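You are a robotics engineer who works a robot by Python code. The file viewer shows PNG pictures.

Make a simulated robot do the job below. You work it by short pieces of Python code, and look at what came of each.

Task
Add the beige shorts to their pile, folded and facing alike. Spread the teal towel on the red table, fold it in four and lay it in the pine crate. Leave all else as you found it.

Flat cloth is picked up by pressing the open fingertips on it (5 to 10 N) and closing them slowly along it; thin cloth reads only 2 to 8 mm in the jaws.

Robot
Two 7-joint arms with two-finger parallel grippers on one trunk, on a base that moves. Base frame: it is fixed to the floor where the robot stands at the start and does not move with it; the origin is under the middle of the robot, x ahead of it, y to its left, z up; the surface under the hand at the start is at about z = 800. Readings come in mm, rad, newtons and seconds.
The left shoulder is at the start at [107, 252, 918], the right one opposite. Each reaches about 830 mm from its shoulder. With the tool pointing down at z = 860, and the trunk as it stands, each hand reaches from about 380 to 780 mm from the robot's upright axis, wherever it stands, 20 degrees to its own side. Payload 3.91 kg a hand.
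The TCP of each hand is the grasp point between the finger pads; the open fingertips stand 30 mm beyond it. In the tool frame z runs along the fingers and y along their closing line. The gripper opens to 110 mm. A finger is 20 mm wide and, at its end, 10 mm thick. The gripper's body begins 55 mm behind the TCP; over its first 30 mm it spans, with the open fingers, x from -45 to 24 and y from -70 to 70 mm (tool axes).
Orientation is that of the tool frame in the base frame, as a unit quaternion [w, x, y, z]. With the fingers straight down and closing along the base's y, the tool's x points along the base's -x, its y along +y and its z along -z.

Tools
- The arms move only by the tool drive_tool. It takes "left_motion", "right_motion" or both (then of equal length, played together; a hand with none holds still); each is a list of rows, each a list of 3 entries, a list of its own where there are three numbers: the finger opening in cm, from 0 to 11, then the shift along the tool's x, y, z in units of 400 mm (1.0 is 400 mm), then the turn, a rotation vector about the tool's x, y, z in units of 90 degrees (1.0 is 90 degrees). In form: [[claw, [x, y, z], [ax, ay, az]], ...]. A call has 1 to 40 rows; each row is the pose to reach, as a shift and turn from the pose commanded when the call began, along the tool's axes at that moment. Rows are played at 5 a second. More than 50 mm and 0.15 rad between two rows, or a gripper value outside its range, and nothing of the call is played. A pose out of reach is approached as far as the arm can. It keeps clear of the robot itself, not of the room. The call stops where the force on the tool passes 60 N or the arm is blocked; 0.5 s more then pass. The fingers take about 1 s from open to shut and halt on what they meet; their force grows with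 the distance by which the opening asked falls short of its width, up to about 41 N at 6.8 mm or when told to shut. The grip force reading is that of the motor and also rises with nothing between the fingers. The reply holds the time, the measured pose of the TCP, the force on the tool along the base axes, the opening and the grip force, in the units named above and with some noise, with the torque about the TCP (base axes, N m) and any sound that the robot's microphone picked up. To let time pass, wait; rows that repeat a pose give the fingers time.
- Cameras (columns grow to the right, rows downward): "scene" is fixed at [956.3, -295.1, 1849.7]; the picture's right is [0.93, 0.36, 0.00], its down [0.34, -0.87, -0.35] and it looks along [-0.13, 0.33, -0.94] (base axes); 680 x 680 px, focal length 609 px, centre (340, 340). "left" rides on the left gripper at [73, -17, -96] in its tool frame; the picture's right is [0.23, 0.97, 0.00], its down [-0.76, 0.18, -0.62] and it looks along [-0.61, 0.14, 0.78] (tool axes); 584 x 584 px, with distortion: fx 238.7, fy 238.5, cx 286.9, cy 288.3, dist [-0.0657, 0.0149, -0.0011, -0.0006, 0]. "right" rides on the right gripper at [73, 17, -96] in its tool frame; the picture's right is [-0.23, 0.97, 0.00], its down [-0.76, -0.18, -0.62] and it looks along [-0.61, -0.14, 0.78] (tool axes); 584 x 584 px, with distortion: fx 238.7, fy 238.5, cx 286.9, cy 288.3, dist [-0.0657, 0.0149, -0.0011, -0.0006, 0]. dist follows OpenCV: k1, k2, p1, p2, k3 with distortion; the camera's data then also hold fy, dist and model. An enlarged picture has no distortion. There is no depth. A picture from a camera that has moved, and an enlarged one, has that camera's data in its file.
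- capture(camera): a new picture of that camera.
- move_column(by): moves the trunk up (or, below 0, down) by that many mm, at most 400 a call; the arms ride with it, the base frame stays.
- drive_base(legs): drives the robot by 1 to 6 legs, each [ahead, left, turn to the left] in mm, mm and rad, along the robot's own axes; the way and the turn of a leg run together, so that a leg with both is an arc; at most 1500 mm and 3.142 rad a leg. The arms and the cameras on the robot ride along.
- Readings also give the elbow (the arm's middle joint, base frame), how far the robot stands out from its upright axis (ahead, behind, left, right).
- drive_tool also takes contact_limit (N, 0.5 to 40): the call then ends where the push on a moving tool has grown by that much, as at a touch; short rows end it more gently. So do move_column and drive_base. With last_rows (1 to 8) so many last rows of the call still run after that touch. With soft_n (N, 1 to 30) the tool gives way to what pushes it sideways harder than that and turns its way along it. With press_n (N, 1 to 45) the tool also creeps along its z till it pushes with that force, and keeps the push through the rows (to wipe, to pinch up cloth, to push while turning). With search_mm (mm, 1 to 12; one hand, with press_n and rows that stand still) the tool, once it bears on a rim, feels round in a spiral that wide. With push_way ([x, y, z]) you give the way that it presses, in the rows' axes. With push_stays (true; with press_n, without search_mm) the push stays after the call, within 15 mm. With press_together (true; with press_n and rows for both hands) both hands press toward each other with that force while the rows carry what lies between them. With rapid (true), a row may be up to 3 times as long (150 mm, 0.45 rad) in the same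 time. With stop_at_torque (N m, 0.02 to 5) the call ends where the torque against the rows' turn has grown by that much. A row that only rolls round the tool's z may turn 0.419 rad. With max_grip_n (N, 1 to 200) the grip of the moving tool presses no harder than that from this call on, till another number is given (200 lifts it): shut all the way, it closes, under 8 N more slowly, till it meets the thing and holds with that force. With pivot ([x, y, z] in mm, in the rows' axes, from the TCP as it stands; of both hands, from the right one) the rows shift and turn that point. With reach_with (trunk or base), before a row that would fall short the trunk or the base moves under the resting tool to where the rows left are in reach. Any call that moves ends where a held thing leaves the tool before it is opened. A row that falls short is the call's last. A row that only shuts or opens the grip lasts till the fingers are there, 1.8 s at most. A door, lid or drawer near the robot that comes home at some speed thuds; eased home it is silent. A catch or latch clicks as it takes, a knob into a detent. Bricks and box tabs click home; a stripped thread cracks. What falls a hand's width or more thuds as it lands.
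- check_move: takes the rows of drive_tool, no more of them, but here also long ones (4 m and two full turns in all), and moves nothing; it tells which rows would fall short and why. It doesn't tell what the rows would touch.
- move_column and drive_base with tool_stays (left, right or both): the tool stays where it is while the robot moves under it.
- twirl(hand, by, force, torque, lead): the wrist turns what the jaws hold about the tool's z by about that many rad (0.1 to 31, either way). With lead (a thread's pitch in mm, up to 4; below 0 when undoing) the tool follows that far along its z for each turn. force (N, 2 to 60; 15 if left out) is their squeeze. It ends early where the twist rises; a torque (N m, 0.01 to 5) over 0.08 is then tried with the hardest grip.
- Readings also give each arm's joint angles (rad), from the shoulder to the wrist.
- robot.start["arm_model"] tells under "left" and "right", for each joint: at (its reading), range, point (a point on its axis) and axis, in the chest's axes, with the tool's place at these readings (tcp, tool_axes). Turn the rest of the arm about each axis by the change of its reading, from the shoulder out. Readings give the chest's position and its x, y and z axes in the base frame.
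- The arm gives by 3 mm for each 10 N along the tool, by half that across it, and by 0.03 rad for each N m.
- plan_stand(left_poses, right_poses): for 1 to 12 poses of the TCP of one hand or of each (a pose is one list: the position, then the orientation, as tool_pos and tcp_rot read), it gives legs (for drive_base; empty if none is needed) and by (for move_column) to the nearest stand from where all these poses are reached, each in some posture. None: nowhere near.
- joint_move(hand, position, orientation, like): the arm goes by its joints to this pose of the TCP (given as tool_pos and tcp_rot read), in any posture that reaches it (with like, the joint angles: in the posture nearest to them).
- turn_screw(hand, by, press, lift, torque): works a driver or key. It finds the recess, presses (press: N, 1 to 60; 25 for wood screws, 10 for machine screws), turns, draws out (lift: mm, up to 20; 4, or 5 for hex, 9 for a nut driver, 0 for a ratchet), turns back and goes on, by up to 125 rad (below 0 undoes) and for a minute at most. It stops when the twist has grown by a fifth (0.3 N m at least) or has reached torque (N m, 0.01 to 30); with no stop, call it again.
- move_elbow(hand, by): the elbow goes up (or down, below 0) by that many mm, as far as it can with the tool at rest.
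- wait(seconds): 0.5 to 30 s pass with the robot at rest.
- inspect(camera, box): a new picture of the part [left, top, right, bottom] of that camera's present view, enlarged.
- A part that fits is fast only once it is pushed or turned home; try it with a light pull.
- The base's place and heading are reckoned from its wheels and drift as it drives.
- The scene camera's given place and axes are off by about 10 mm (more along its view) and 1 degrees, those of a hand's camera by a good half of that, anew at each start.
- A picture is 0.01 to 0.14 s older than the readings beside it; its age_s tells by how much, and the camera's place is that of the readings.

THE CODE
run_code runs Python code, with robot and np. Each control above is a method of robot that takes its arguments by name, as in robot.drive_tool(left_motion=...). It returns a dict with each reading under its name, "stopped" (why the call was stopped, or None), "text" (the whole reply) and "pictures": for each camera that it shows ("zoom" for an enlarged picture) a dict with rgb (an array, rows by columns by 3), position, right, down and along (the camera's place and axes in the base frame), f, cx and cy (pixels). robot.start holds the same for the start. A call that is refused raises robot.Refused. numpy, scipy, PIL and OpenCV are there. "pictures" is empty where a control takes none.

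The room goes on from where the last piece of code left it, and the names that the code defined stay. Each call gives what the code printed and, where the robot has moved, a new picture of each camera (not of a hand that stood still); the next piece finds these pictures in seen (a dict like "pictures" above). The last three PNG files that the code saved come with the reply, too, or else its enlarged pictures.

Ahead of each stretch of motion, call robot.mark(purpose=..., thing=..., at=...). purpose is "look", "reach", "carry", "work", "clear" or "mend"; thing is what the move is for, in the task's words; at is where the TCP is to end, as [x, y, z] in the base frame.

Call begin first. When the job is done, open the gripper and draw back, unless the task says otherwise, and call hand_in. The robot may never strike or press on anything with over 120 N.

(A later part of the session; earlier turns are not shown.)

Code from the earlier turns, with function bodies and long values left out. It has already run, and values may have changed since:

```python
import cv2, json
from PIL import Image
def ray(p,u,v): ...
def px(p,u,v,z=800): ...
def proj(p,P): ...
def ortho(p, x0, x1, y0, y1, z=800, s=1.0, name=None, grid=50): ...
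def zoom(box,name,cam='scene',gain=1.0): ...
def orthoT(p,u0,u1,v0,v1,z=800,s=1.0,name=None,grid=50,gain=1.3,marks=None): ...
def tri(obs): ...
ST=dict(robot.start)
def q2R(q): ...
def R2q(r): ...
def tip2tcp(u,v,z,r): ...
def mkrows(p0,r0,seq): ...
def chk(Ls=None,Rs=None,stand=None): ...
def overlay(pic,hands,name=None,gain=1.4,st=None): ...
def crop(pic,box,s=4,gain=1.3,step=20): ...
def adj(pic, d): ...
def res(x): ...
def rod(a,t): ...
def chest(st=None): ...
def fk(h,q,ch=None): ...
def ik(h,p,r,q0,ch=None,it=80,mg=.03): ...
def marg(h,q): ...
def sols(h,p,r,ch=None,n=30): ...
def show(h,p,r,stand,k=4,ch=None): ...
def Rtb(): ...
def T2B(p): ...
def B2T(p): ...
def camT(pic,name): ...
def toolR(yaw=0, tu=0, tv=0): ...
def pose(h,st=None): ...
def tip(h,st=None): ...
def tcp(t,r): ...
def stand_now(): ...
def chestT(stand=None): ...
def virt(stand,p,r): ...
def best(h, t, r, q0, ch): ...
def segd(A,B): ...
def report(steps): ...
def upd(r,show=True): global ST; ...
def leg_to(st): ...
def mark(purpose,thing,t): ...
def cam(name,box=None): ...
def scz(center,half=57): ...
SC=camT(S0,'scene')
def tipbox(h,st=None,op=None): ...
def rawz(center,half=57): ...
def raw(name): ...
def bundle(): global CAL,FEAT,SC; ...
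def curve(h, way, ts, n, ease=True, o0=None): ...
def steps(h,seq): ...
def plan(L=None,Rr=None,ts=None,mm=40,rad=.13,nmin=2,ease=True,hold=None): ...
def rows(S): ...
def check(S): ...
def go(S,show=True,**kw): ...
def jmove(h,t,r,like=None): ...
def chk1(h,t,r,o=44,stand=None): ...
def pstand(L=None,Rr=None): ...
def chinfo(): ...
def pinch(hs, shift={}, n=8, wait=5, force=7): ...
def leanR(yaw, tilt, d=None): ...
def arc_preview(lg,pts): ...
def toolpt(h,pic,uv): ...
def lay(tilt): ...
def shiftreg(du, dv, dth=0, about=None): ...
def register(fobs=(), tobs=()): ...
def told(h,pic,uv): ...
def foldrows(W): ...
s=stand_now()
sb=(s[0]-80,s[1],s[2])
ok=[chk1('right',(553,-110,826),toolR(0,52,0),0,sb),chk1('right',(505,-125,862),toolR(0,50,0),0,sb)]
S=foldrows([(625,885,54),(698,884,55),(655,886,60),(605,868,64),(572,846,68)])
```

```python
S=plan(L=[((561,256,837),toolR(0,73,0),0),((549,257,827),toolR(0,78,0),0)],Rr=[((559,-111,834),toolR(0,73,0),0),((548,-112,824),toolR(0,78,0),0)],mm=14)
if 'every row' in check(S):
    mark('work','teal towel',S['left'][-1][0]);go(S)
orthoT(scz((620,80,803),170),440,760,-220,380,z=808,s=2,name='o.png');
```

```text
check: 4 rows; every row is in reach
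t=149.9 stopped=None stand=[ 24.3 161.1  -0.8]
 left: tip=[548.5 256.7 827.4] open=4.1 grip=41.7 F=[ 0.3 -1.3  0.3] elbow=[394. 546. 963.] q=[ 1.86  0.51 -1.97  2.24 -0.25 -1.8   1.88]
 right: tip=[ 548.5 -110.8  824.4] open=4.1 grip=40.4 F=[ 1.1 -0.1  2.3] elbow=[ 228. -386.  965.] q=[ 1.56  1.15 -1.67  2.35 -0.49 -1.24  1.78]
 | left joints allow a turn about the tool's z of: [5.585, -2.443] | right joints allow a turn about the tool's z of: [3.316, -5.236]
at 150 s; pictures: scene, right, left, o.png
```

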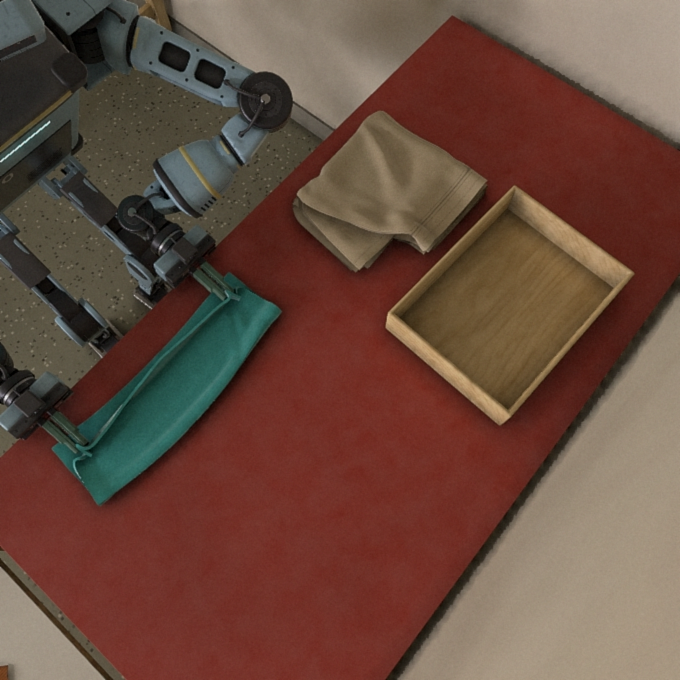

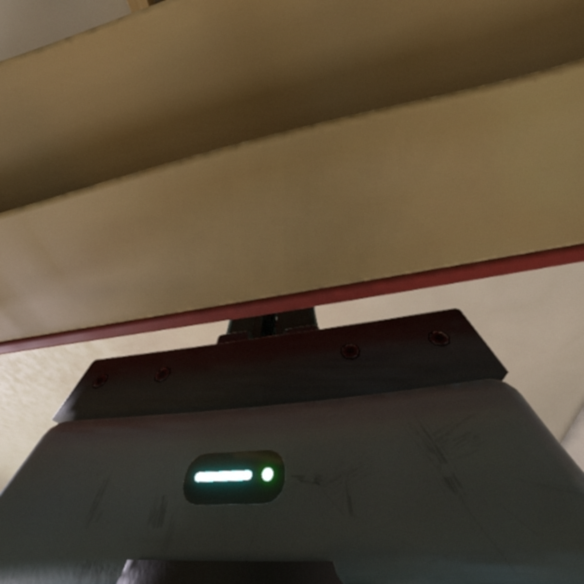

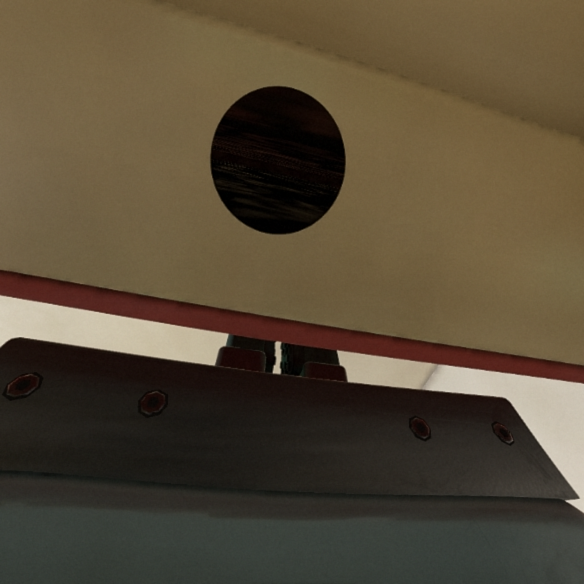

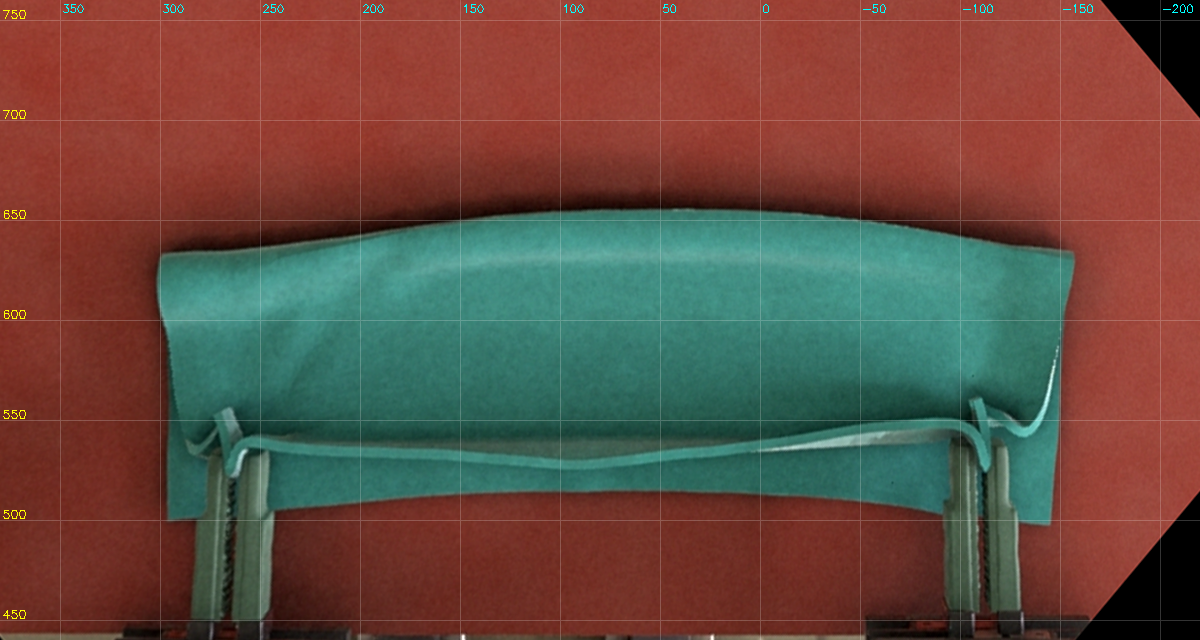

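```python
rE=leanR(90,42)
S=plan(L=[((544,272,830),toolR(0,78,0),40),((516,286,840),toolR(0,75,0),46),((520,360,915),toolR(0,42,0),50),((590,520,965),toolR(0,8,0),56)],
       Rr=[((544,-127,828),toolR(0,78,0),40),((521,-146,840),toolR(0,73,0),46),((545,-185,890),leanR(42,48),50),((566,-165,870),rE,52)],ts=[.2,.36,.68,1],mm=40,rad=.145,nmin=18,ease=False)
if 'every row' in check(S):
    mark('clear','teal towel',S['right'][-1][0]);go(S)
orthoT(scz((620,80,803),170),440,760,-220,380,z=808,s=2,name='o.png');
```

```text
check: 19 rows; every row is in reach
t=155.2 stopped=None stand=[ 24.3 161.1  -0.8]
 left: tip=[590.3 519.2 965.8] open=56.5 grip=0.0 F=[-0.3 -0.1 -0.2] elbow=[ 306.  674. 1100.] q=[ 2.33  1.   -1.46  1.62  1.6  -1.72  0.63]
 right: tip=[ 566.  -165.1  869.9] open=53.1 grip=0.0 F=[-0.1  0.1  0. ] elbow=[ 265. -379. 1031.] q=[ 1.95  1.11 -1.38  1.45  2.19 -1.38 -1.31]
 | left joints allow a turn about the tool's z of: [3.491, -2.269] | right joints allow a turn about the tool's z of: [4.712, -1.745]
at 155 s; pictures: scene, right, left, o.png
```

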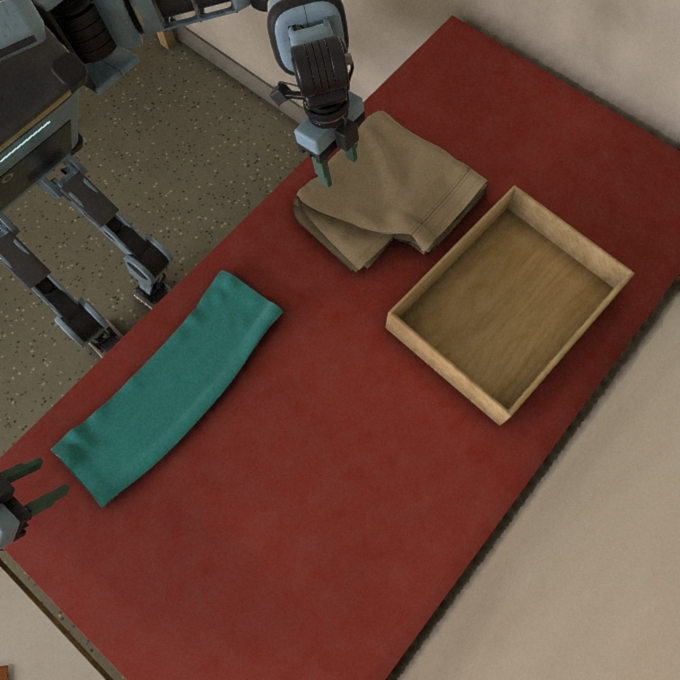

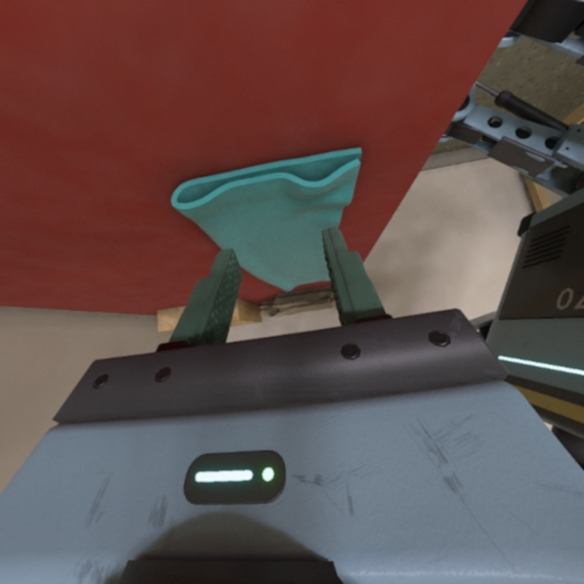

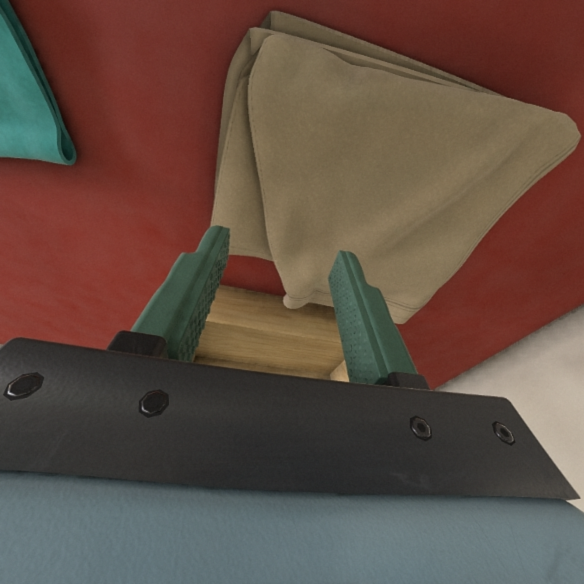

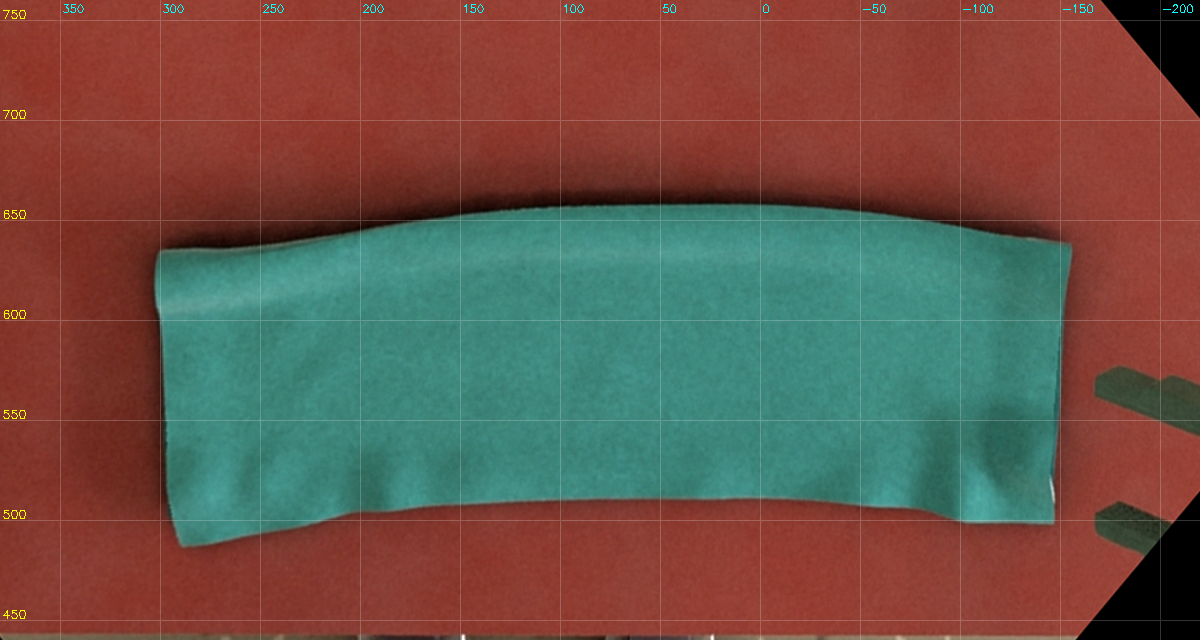

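```python
def pinch1(h,n=9,wait=4,force=8,shift=(0,0,0)):
    p,r=pose(h);o=ST[h+'_opening'];d=np.array(shift,float);os=list(np.linspace(o,14,n)[1:])+[0]
    S={h:[(p,r,o)]*wait+[(p+d*min(1,(o-x)/(o-10)),r,x) for x in os]+[(p+d,r,0)]*2}
    return go(S,press_n=force,push_way=r.inv().apply([0,0,-1.]).tolist())
mark('reach','teal towel',tcp((570,-135,814),rE))
go(plan(Rr=[((569,-140,842),rE,57),((570,-135,816),rE,57)],mm=18))
mark('work','teal towel',tcp((570,-135,811),rE))
pinch1('right')
Image.fromarray(np.clip(cam('right',[170,130,390,350])['rgb']*1.6,0,255).astype(np.uint8)).save('z1.png')
orthoT(scz((620,80,803),170),440,760,-220,380,z=808,s=2,name='o.png');
```

```text
t=156.6 stopped=None stand=[ 24.3 161.1  -0.8]
 left: tip=[590.1 519.2 966.1] open=56.5 grip=0.0 F=[-0.5 -0.4  0. ] elbow=[ 306.  674. 1100.] q=[ 2.33  1.   -1.46  1.62  1.6  -1.72  0.63]
 right: tip=[ 569.8 -135.1  815.3] open=56.0 grip=0.1 F=[-0.4 -0.4  0.5] elbow=[ 275. -371. 1013.] q=[ 1.88  1.06 -1.43  1.47  2.17 -1.23 -1.34]
 | right joints allow a turn about the tool's z of: [4.538, -1.745]
t=160.7 stopped=None stand=[ 24.3 161.1  -0.8]
 left: tip=[589.5 519.3 966.1] open=56.5 grip=0.1 F=[-0.5 -0.3  0. ] elbow=[ 306.  674. 1100.] q=[ 2.33  1.   -1.46  1.62  1.6  -1.72  0.63]
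 right: tip=[ 571.  -135.   811.4] open=8.1 grip=35.2 F=[0.3 0.6 8.4] elbow=[ 276. -371. 1010.] q=[ 1.86  1.06 -1.42  1.46  2.17 -1.23 -1.36]
 | right joints allow a turn about the tool's z of: [4.712, -1.745]
at 161 s; pictures: scene, right, z1.png, o.png
```

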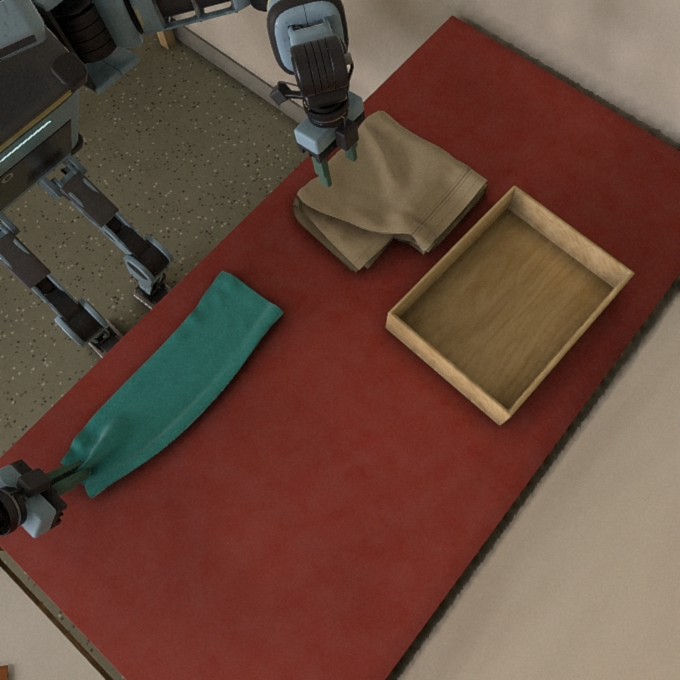

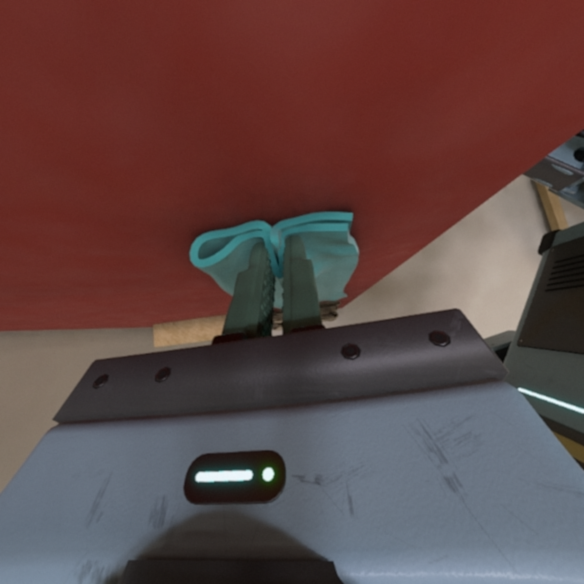

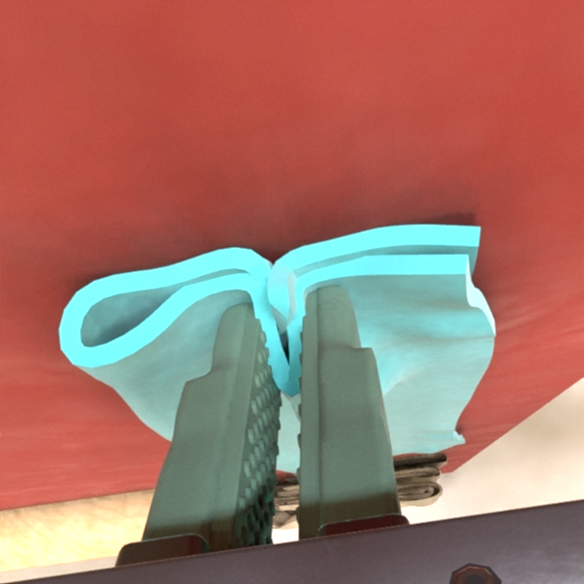

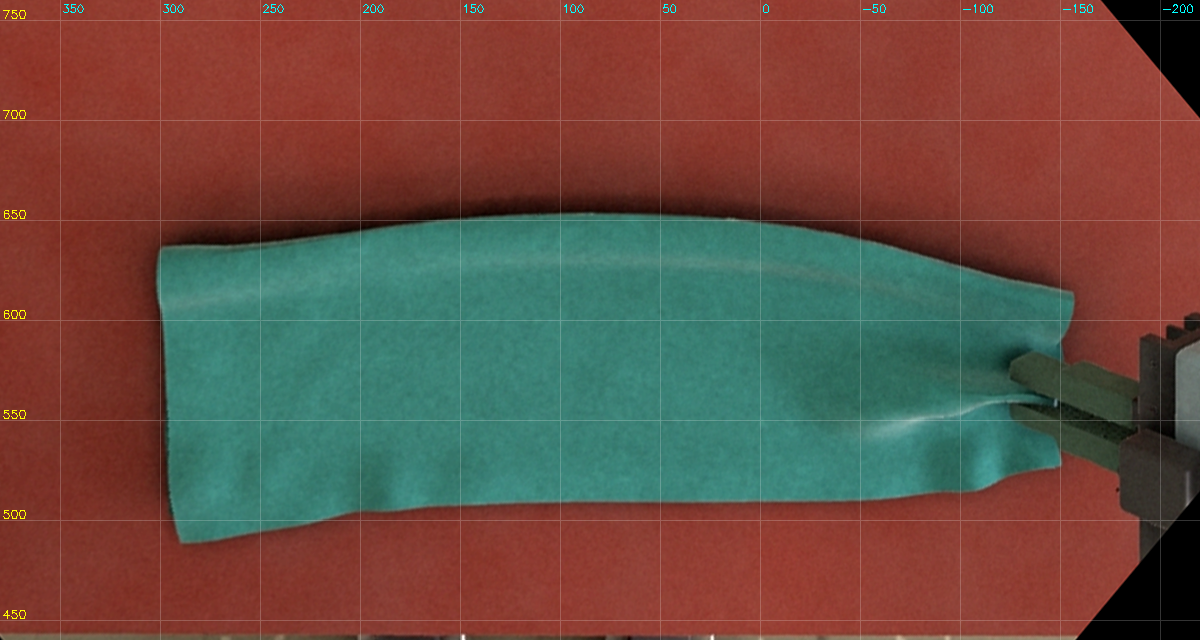

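```python
print(stand_now(),tip('right'))
s=stand_now();sb=(s[0],s[1]+150,s[2])
for t,l in [((570,255,860),-50),((570,255,860),-42),((570,310,900),-45)]: print(l,chk1('right',t,leanR(90,l),0,sb)[:230])
print(chk1('left',(572,110,815),toolR(0,20,0),60,sb)[:230])
S=plan(Rr=[((571,-90,885),leanR(90,15),0),((570,-10,937),leanR(90,-20),0)],mm=26)
if 'every row' in check(S):
    mark('work','teal towel',S['right'][-1][0]);go(S,show=False)
    mark('work','teal towel',pose('right')[0]+[0,150,0]);upd(robot.drive_base(legs=[leg_to(sb)]))
orthoT(scz((620,130,803),170),440,760,-120,380,z=808,s=2,name='o.png');
Image.fromarray(overlay(scz(tip('right'),70),['right'])).save('z1.png')
```

```text
[ 24.344 161.092  -0.758] [ 571.029 -134.96   811.394]
-50 right hand would fall short: row 1 (row 1: the arm would meet the robot's body; short by 17.0 mm and 0.105 rad; no clear posture reaches the last pose from here; it does with the base 71.0 mm ahead and 71.0 to the left; it does wi
-42 every row is in reach
-45 right hand would fall short: row 1 (row 1: the arm would meet the robot's body; short by 39.0 mm and 0.175 rad; no clear posture reaches the last pose from here; it does with the base 71.0 mm ahead and 71.0 to the left; it does wi
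left hand would fall short: row 1 (row 1: the arm would meet the robot's body; short by 45.0 mm and 0.017 rad; no clear posture reaches the last pose from here; it does with the base 0.0 mm ahead and -100.0 to the left; it does wi
check: 11 rows; every row is in reach
t=166.5 stopped=None stand=[ 20.9 313.7  -1. ]
 left: tip=[591.7 667.9 965.6] open=56.5 grip=0.1 F=[-0.3 -0.2 -0.4] elbow=[ 308.  823. 1099.] q=[ 2.34  1.   -1.46  1.62  1.6  -1.72  0.63]
 right: tip=[570.9 140.2 930.7] open=8.1 grip=35.5 F=[ 0.3 -0.1 -0.4] elbow=[ 402.  -39. 1152.] q=[ 2.46  0.37 -1.8   1.51  1.71 -1.81 -0.5 ]
at 166 s; pictures: scene, right, left, o.png, z1.png
```

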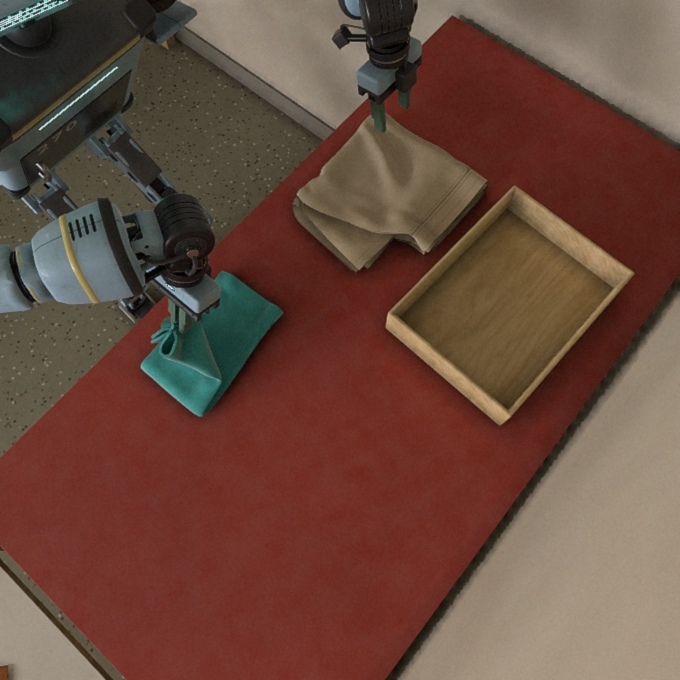

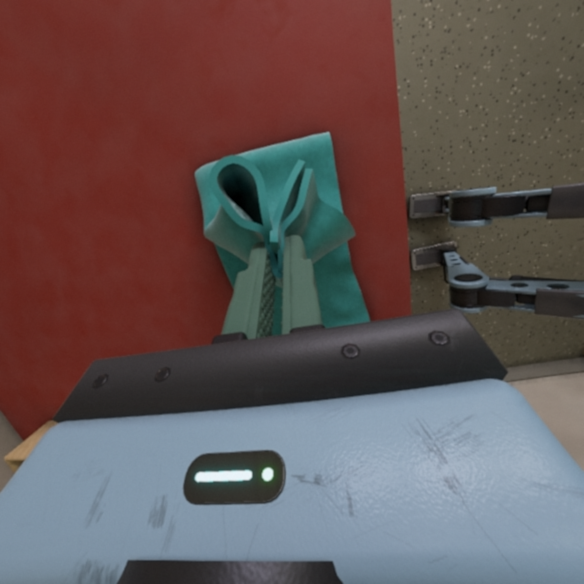

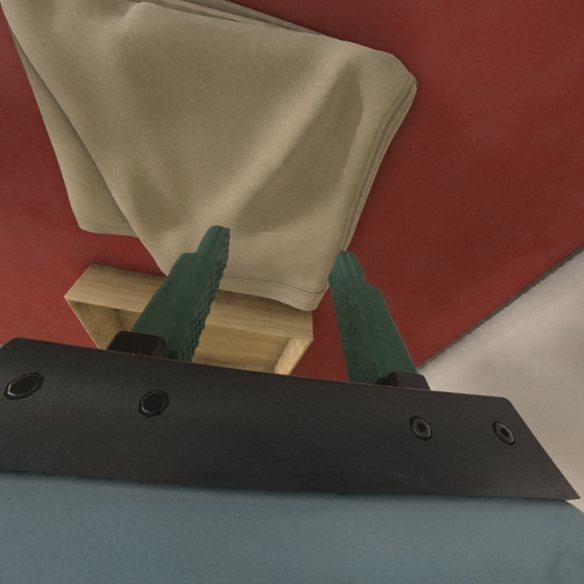

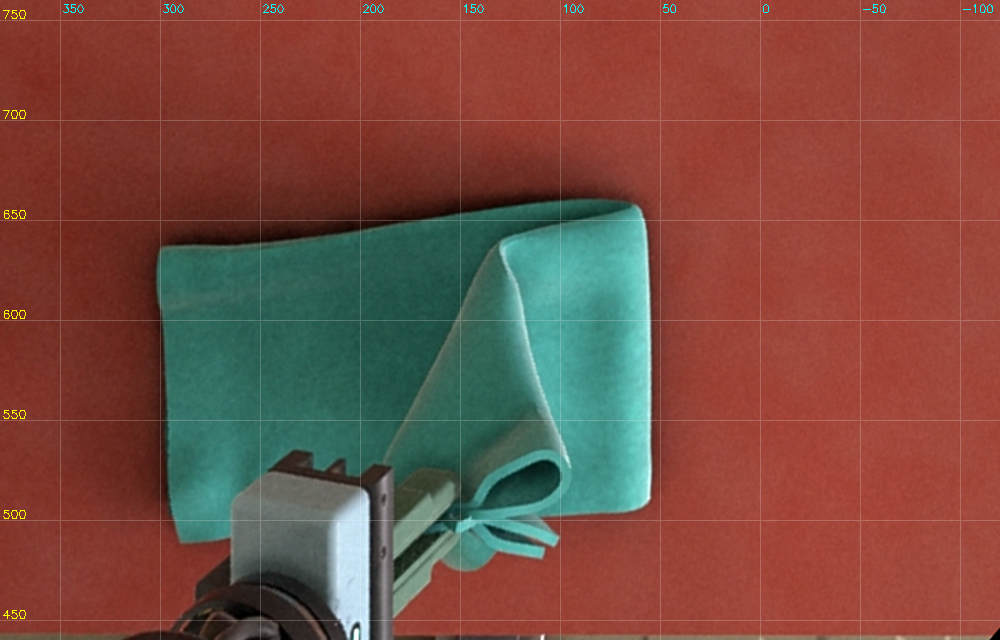

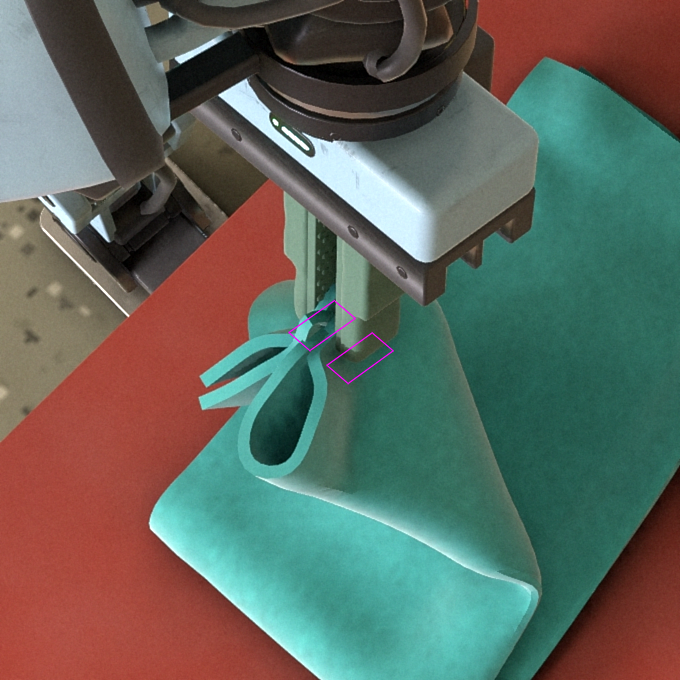

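```python
S=plan(Rr=[((570,190,922),leanR(90,-32),0),((570,228,898),leanR(90,-40),0)],mm=20)
if 'every row' in check(S):
    mark('work','teal towel',S['right'][-1][0]);go(S)
orthoT(scz((620,180,803),150),440,760,-20,380,z=812,s=2.2,name='o.png');
Image.fromarray(np.clip(scz((570,190,850),80)['rgb']*1.4,0,255).astype(np.uint8)).save('z1.png')
```

```text
check: 7 rows; every row is in reach
t=168.2 stopped=None stand=[ 20.9 313.9  -1. ]
 left: tip=[591.7 667.9 965.9] open=56.5 grip=0.1 F=[-0.6 -0.1 -0.2] elbow=[ 308.  823. 1099.] q=[ 2.34  1.   -1.46  1.62  1.6  -1.73  0.63]
 right: tip=[569.2 228.  897.9] open=8.1 grip=35.0 F=[ 0.5 -0.4 -0.6] elbow=[ 411.  118. 1154.] q=[ 2.49 -0.12 -2.09  1.18  1.82 -1.86 -0.47]
 | right joints allow a turn about the tool's z of: [1.571, -2.443]
at 168 s; pictures: scene, right, o.png, z1.png
```

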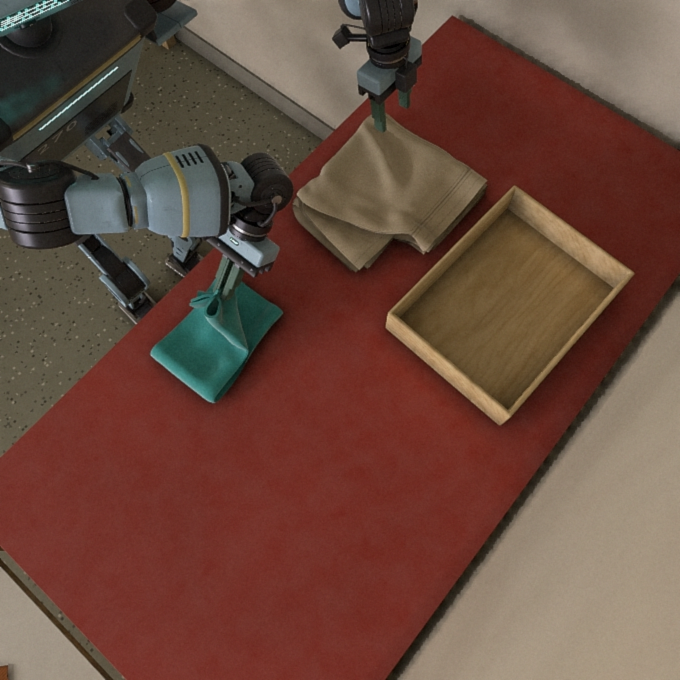

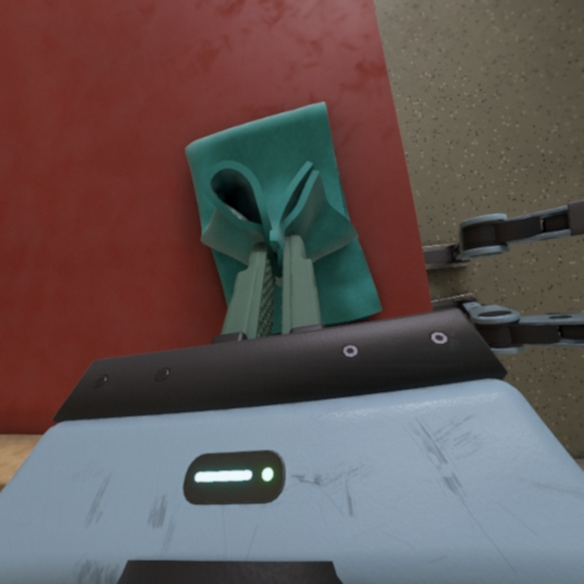

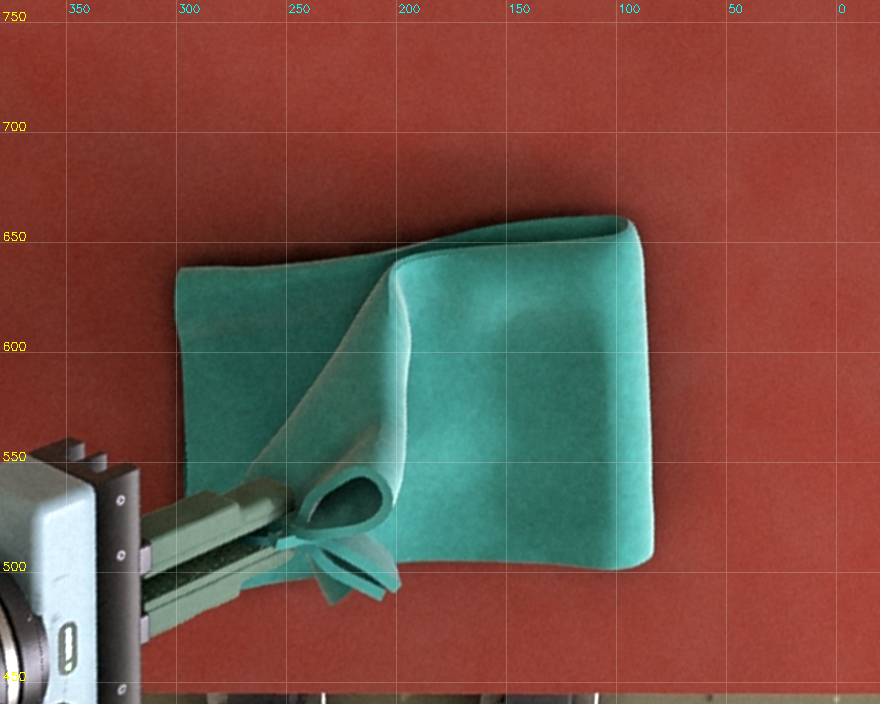

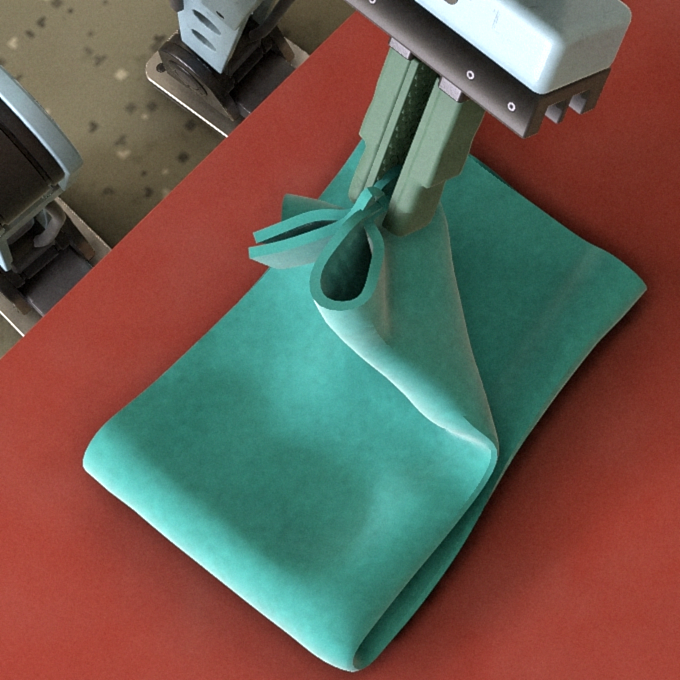

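```python
for sb in [None,(110,420,0),(130,470,0),(130,470,-12)]:
    print(sb)
    for t,l in [((570,262,858),-42),((570,268,856),-55),((570,272,856),-65),((570,320,885),-55)]:
        x=chk1('right',t,leanR(90,l),0,sb);print('  ',t,l,x[:20] if 'every' in x else x[38:130])
    if sb: print('   pick',chk1('right',(575,112,815),toolR(0,10,0),60,sb)[:130])
```

```text
None
   (570, 262, 858) -42 every row is in reac
   (570, 268, 856) -55 w 1: the arm would meet the robot's body; short by 55.0 mm and 0.227 rad; no clear posture r
   (570, 272, 856) -65 w 1: the arm would meet the robot's body; short by 65.0 mm and 0.384 rad; no clear posture r
   (570, 320, 885) -55 w 1: the arm would meet the robot's body; short by 85.0 mm and 0.227 rad; no clear posture r
(110, 420, 0)
   (570, 262, 858) -42 every row is in reac
   (570, 268, 856) -55 every row is in reac
   (570, 272, 856) -65 every row is in reac
   (570, 320, 885) -55 every row is in reac
   pick every row is in reach
(130, 470, 0)
   (570, 262, 858) -42 every row is in reac
   (570, 268, 856) -55 every row is in reac
   (570, 272, 856) -65 every row is in reac
   (570, 320, 885) -55 every row is in reac
   pick every row is in reach
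(130, 470, -12)
   (570, 262, 858) -42 every row is in reac
   (570, 268, 856) -55 every row is in reac
   (570, 272, 856) -65 w 1: the arm would meet the robot's body; short by 25.0 mm and 0.122 rad; the last pose is i
   (570, 320, 885) -55 w 1: the arm would meet the robot's body; short by 22.0 mm and 0.07 rad; the last pose is in
   pick every row is in reach
at 168 s; pictures: scene
```

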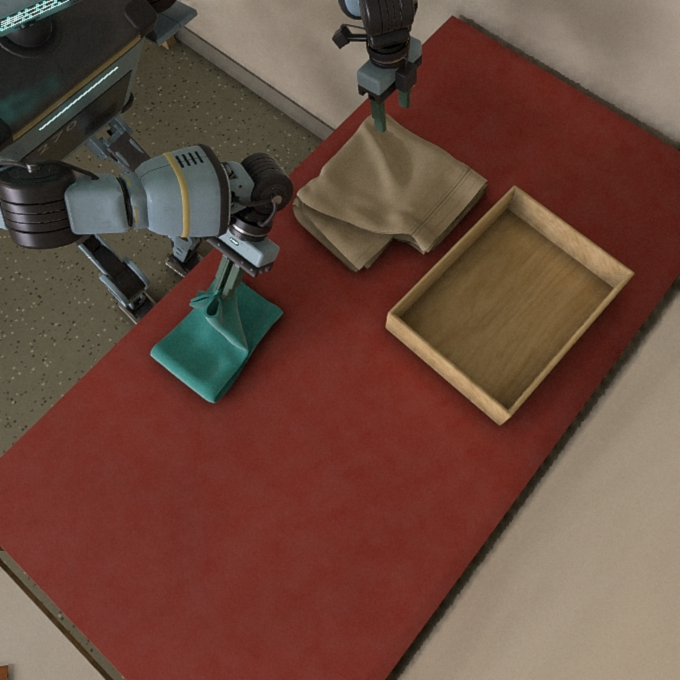

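```python
mark('work','teal towel',pose('right')[0])
upd(robot.drive_base(legs=[leg_to((110,420,0))],tool_stays='right'))
S=plan(Rr=[((569,248,882),leanR(90,-52),0),((569,264,860),leanR(90,-63),0)],mm=16,rad=.1)
if 'every row' in check(S):
    mark('work','teal towel',S['right'][-1][0]);go(S)
orthoT(scz((620,180,803),150),440,760,-20,380,z=812,s=2.2,name='o.png');
Image.fromarray(overlay(scz((570,210,850),80),['right'])).save('z1.png')
```

```text
t=171.6 stopped=None stand=[111.4 418.1   0.2]
 left: tip=[675.2 783.2 965.9] open=56.5 grip=0.1 F=[-0.2 -0.3 -0.2] elbow=[ 389.  934. 1099.] q=[ 2.34  1.   -1.46  1.62  1.6  -1.72  0.63]
 right: tip=[570.1 226.4 898.1] open=8.1 grip=34.9 F=[ 0.4 -0.  -0.7] elbow=[ 487.  101. 1197.] q=[ 2.63  0.27 -2.11  1.86  1.83 -1.78 -0.19]
check: 6 rows; every row is in reach
t=173.4 stopped=None stand=[111.4 418.1   0.2]
 left: tip=[675.1 783.3 965.9] open=56.5 grip=0.0 F=[-0.6 -0.2 -0.2] elbow=[ 389.  934. 1099.] q=[ 2.34  1.   -1.46  1.62  1.6  -1.72  0.63]
 right: tip=[568.9 264.6 860.2] open=8.1 grip=34.8 F=[ 0.8 -0.6 -0.5] elbow=[ 503.  230. 1156.] q=[ 2.51 -0.13 -2.3   1.61  1.88 -1.92 -0.13]
 | right joints allow a turn about the tool's z of: [0.524, -2.793]
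at 173 s; pictures: scene, right, left, o.png, z1.png
```

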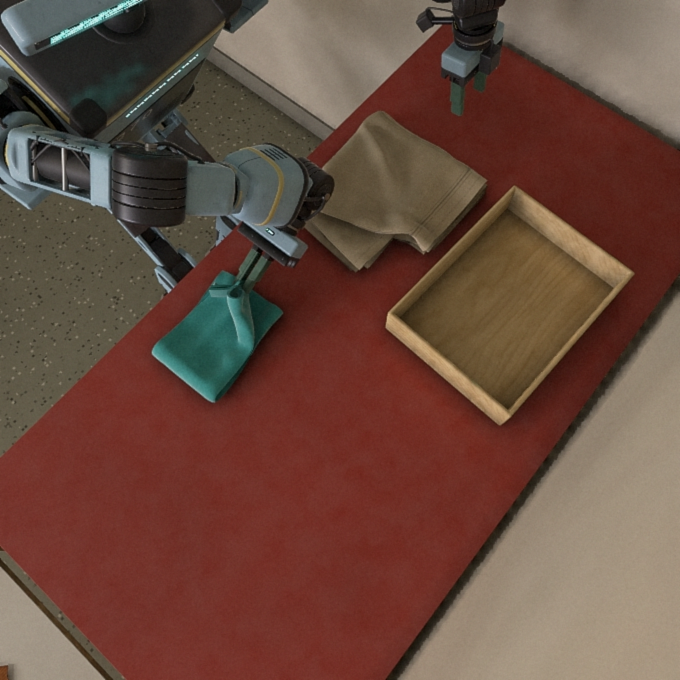

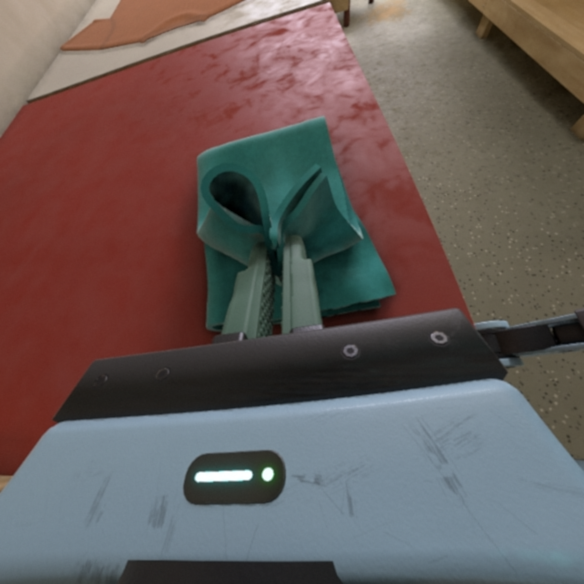

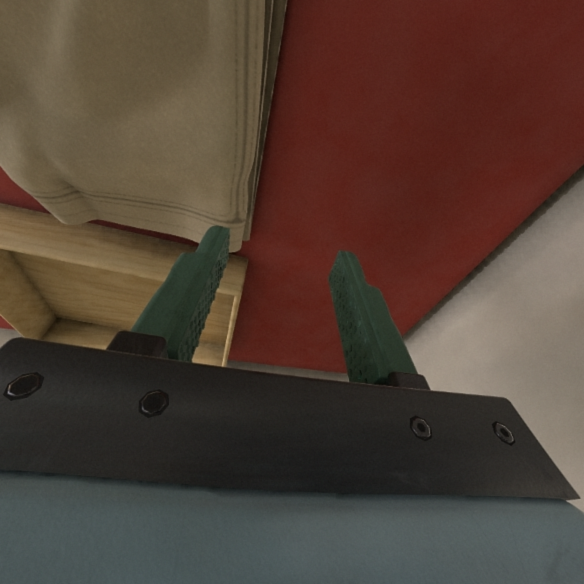

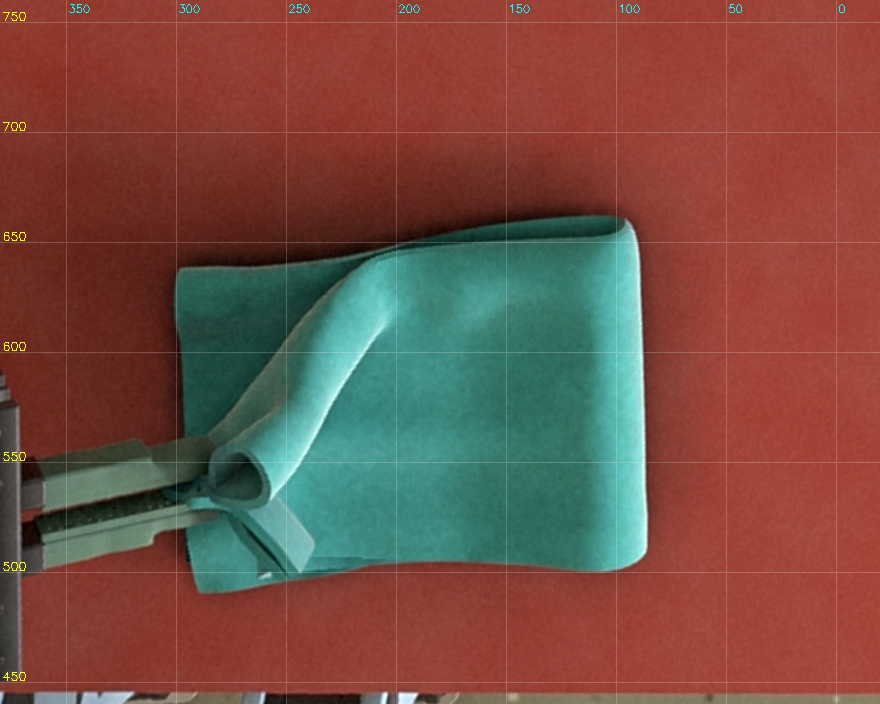

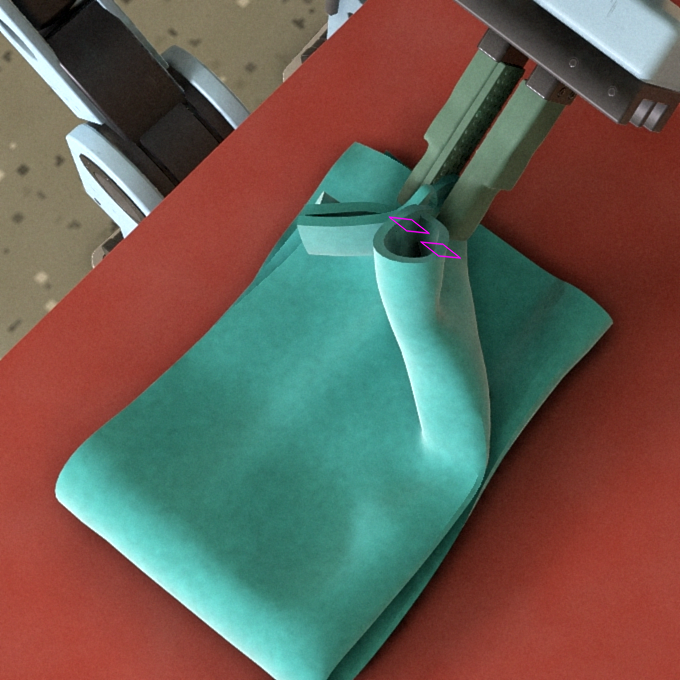

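```python
S=plan(Rr=[((569,265,855),leanR(90,-63),60),((569,312,878),leanR(90,-58),80),((575,290,950),leanR(70,-25,90),76)],ts=[.33,.6,1],mm=30,nmin=13,ease=False)
if 'every row' in check(S):
    mark('clear','teal towel',S['right'][-1][0]);go(S)
orthoT(scz((620,180,803),150),440,760,-20,380,z=815,s=2.2,name='o.png');
Image.fromarray(np.clip(cam('right')['rgb']*1.5,0,255).astype(np.uint8)).save('z1.png')
```

```text
check: 13 rows; every row is in reach
t=176.5 stopped=None stand=[111.3 418.    0.2]
 left: tip=[675.1 783.4 965.7] open=56.5 grip=0.0 F=[-0.1 -0.5 -0.6] elbow=[ 389.  935. 1099.] q=[ 2.34  1.   -1.46  1.62  1.6  -1.72  0.63]
 right: tip=[574.8 290.2 950.1] open=77.1 grip=0.2 F=[ 0.7  0.2 -0.4] elbow=[ 473.  102. 1225.] q=[ 2.72  0.27 -1.97  1.77  1.98 -1.7   0.1 ]
 | right joints allow a turn about the tool's z of: [2.967, -3.142]
at 176 s; pictures: scene, right, o.png, z1.png
```

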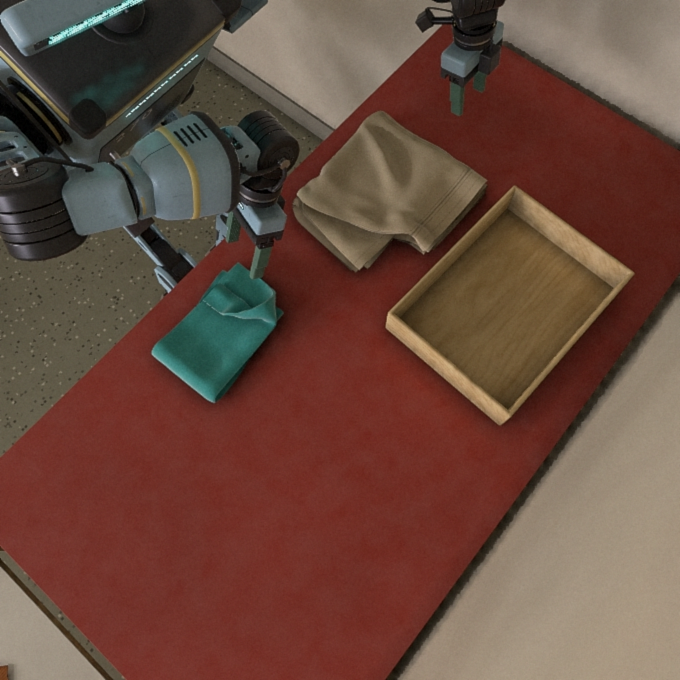

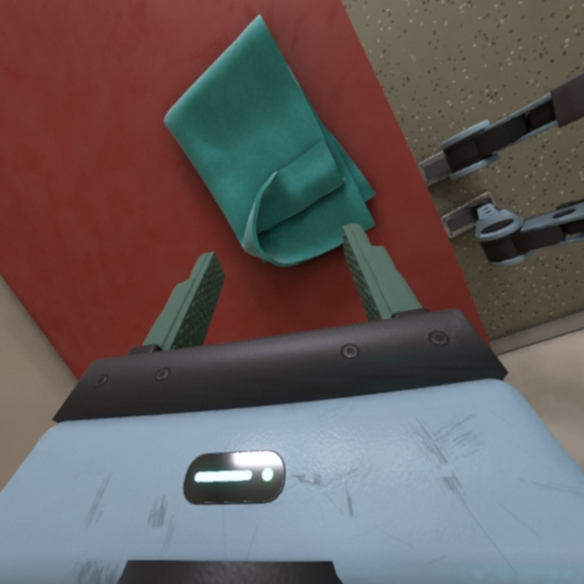

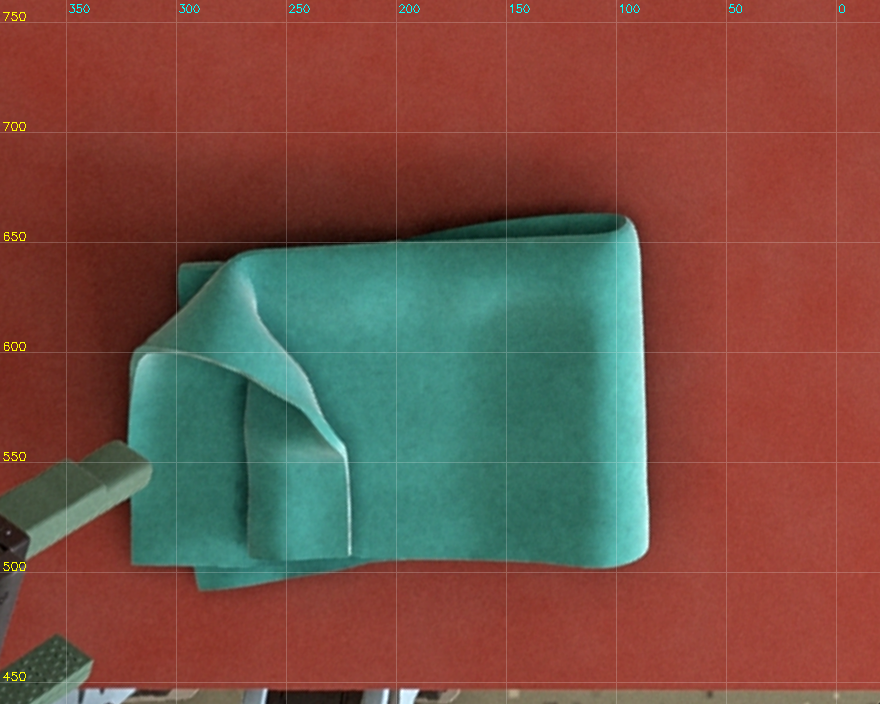

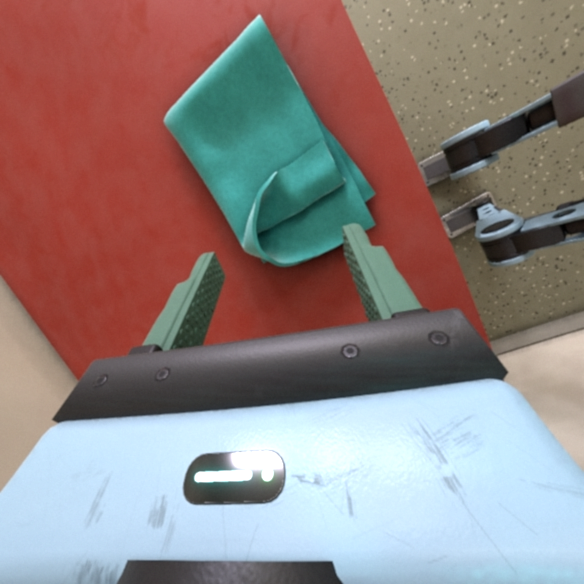

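```python
a=scz((570,255,820),50);c=cam('right',[225,120,395,290])
Image.fromarray(np.clip(np.hstack([a['rgb'],cv2.resize(c['rgb'],(680,680))])*1.6,0,255).astype(np.uint8)).save('z1.png')
Image.fromarray(np.hstack([orthoT(a,470,680,180,350,z=815,s=3),orthoT(c,470,680,180,350,z=815,s=3)])).save('o.png')
```

```text
at 176 s; pictures: z1.png, o.png
```

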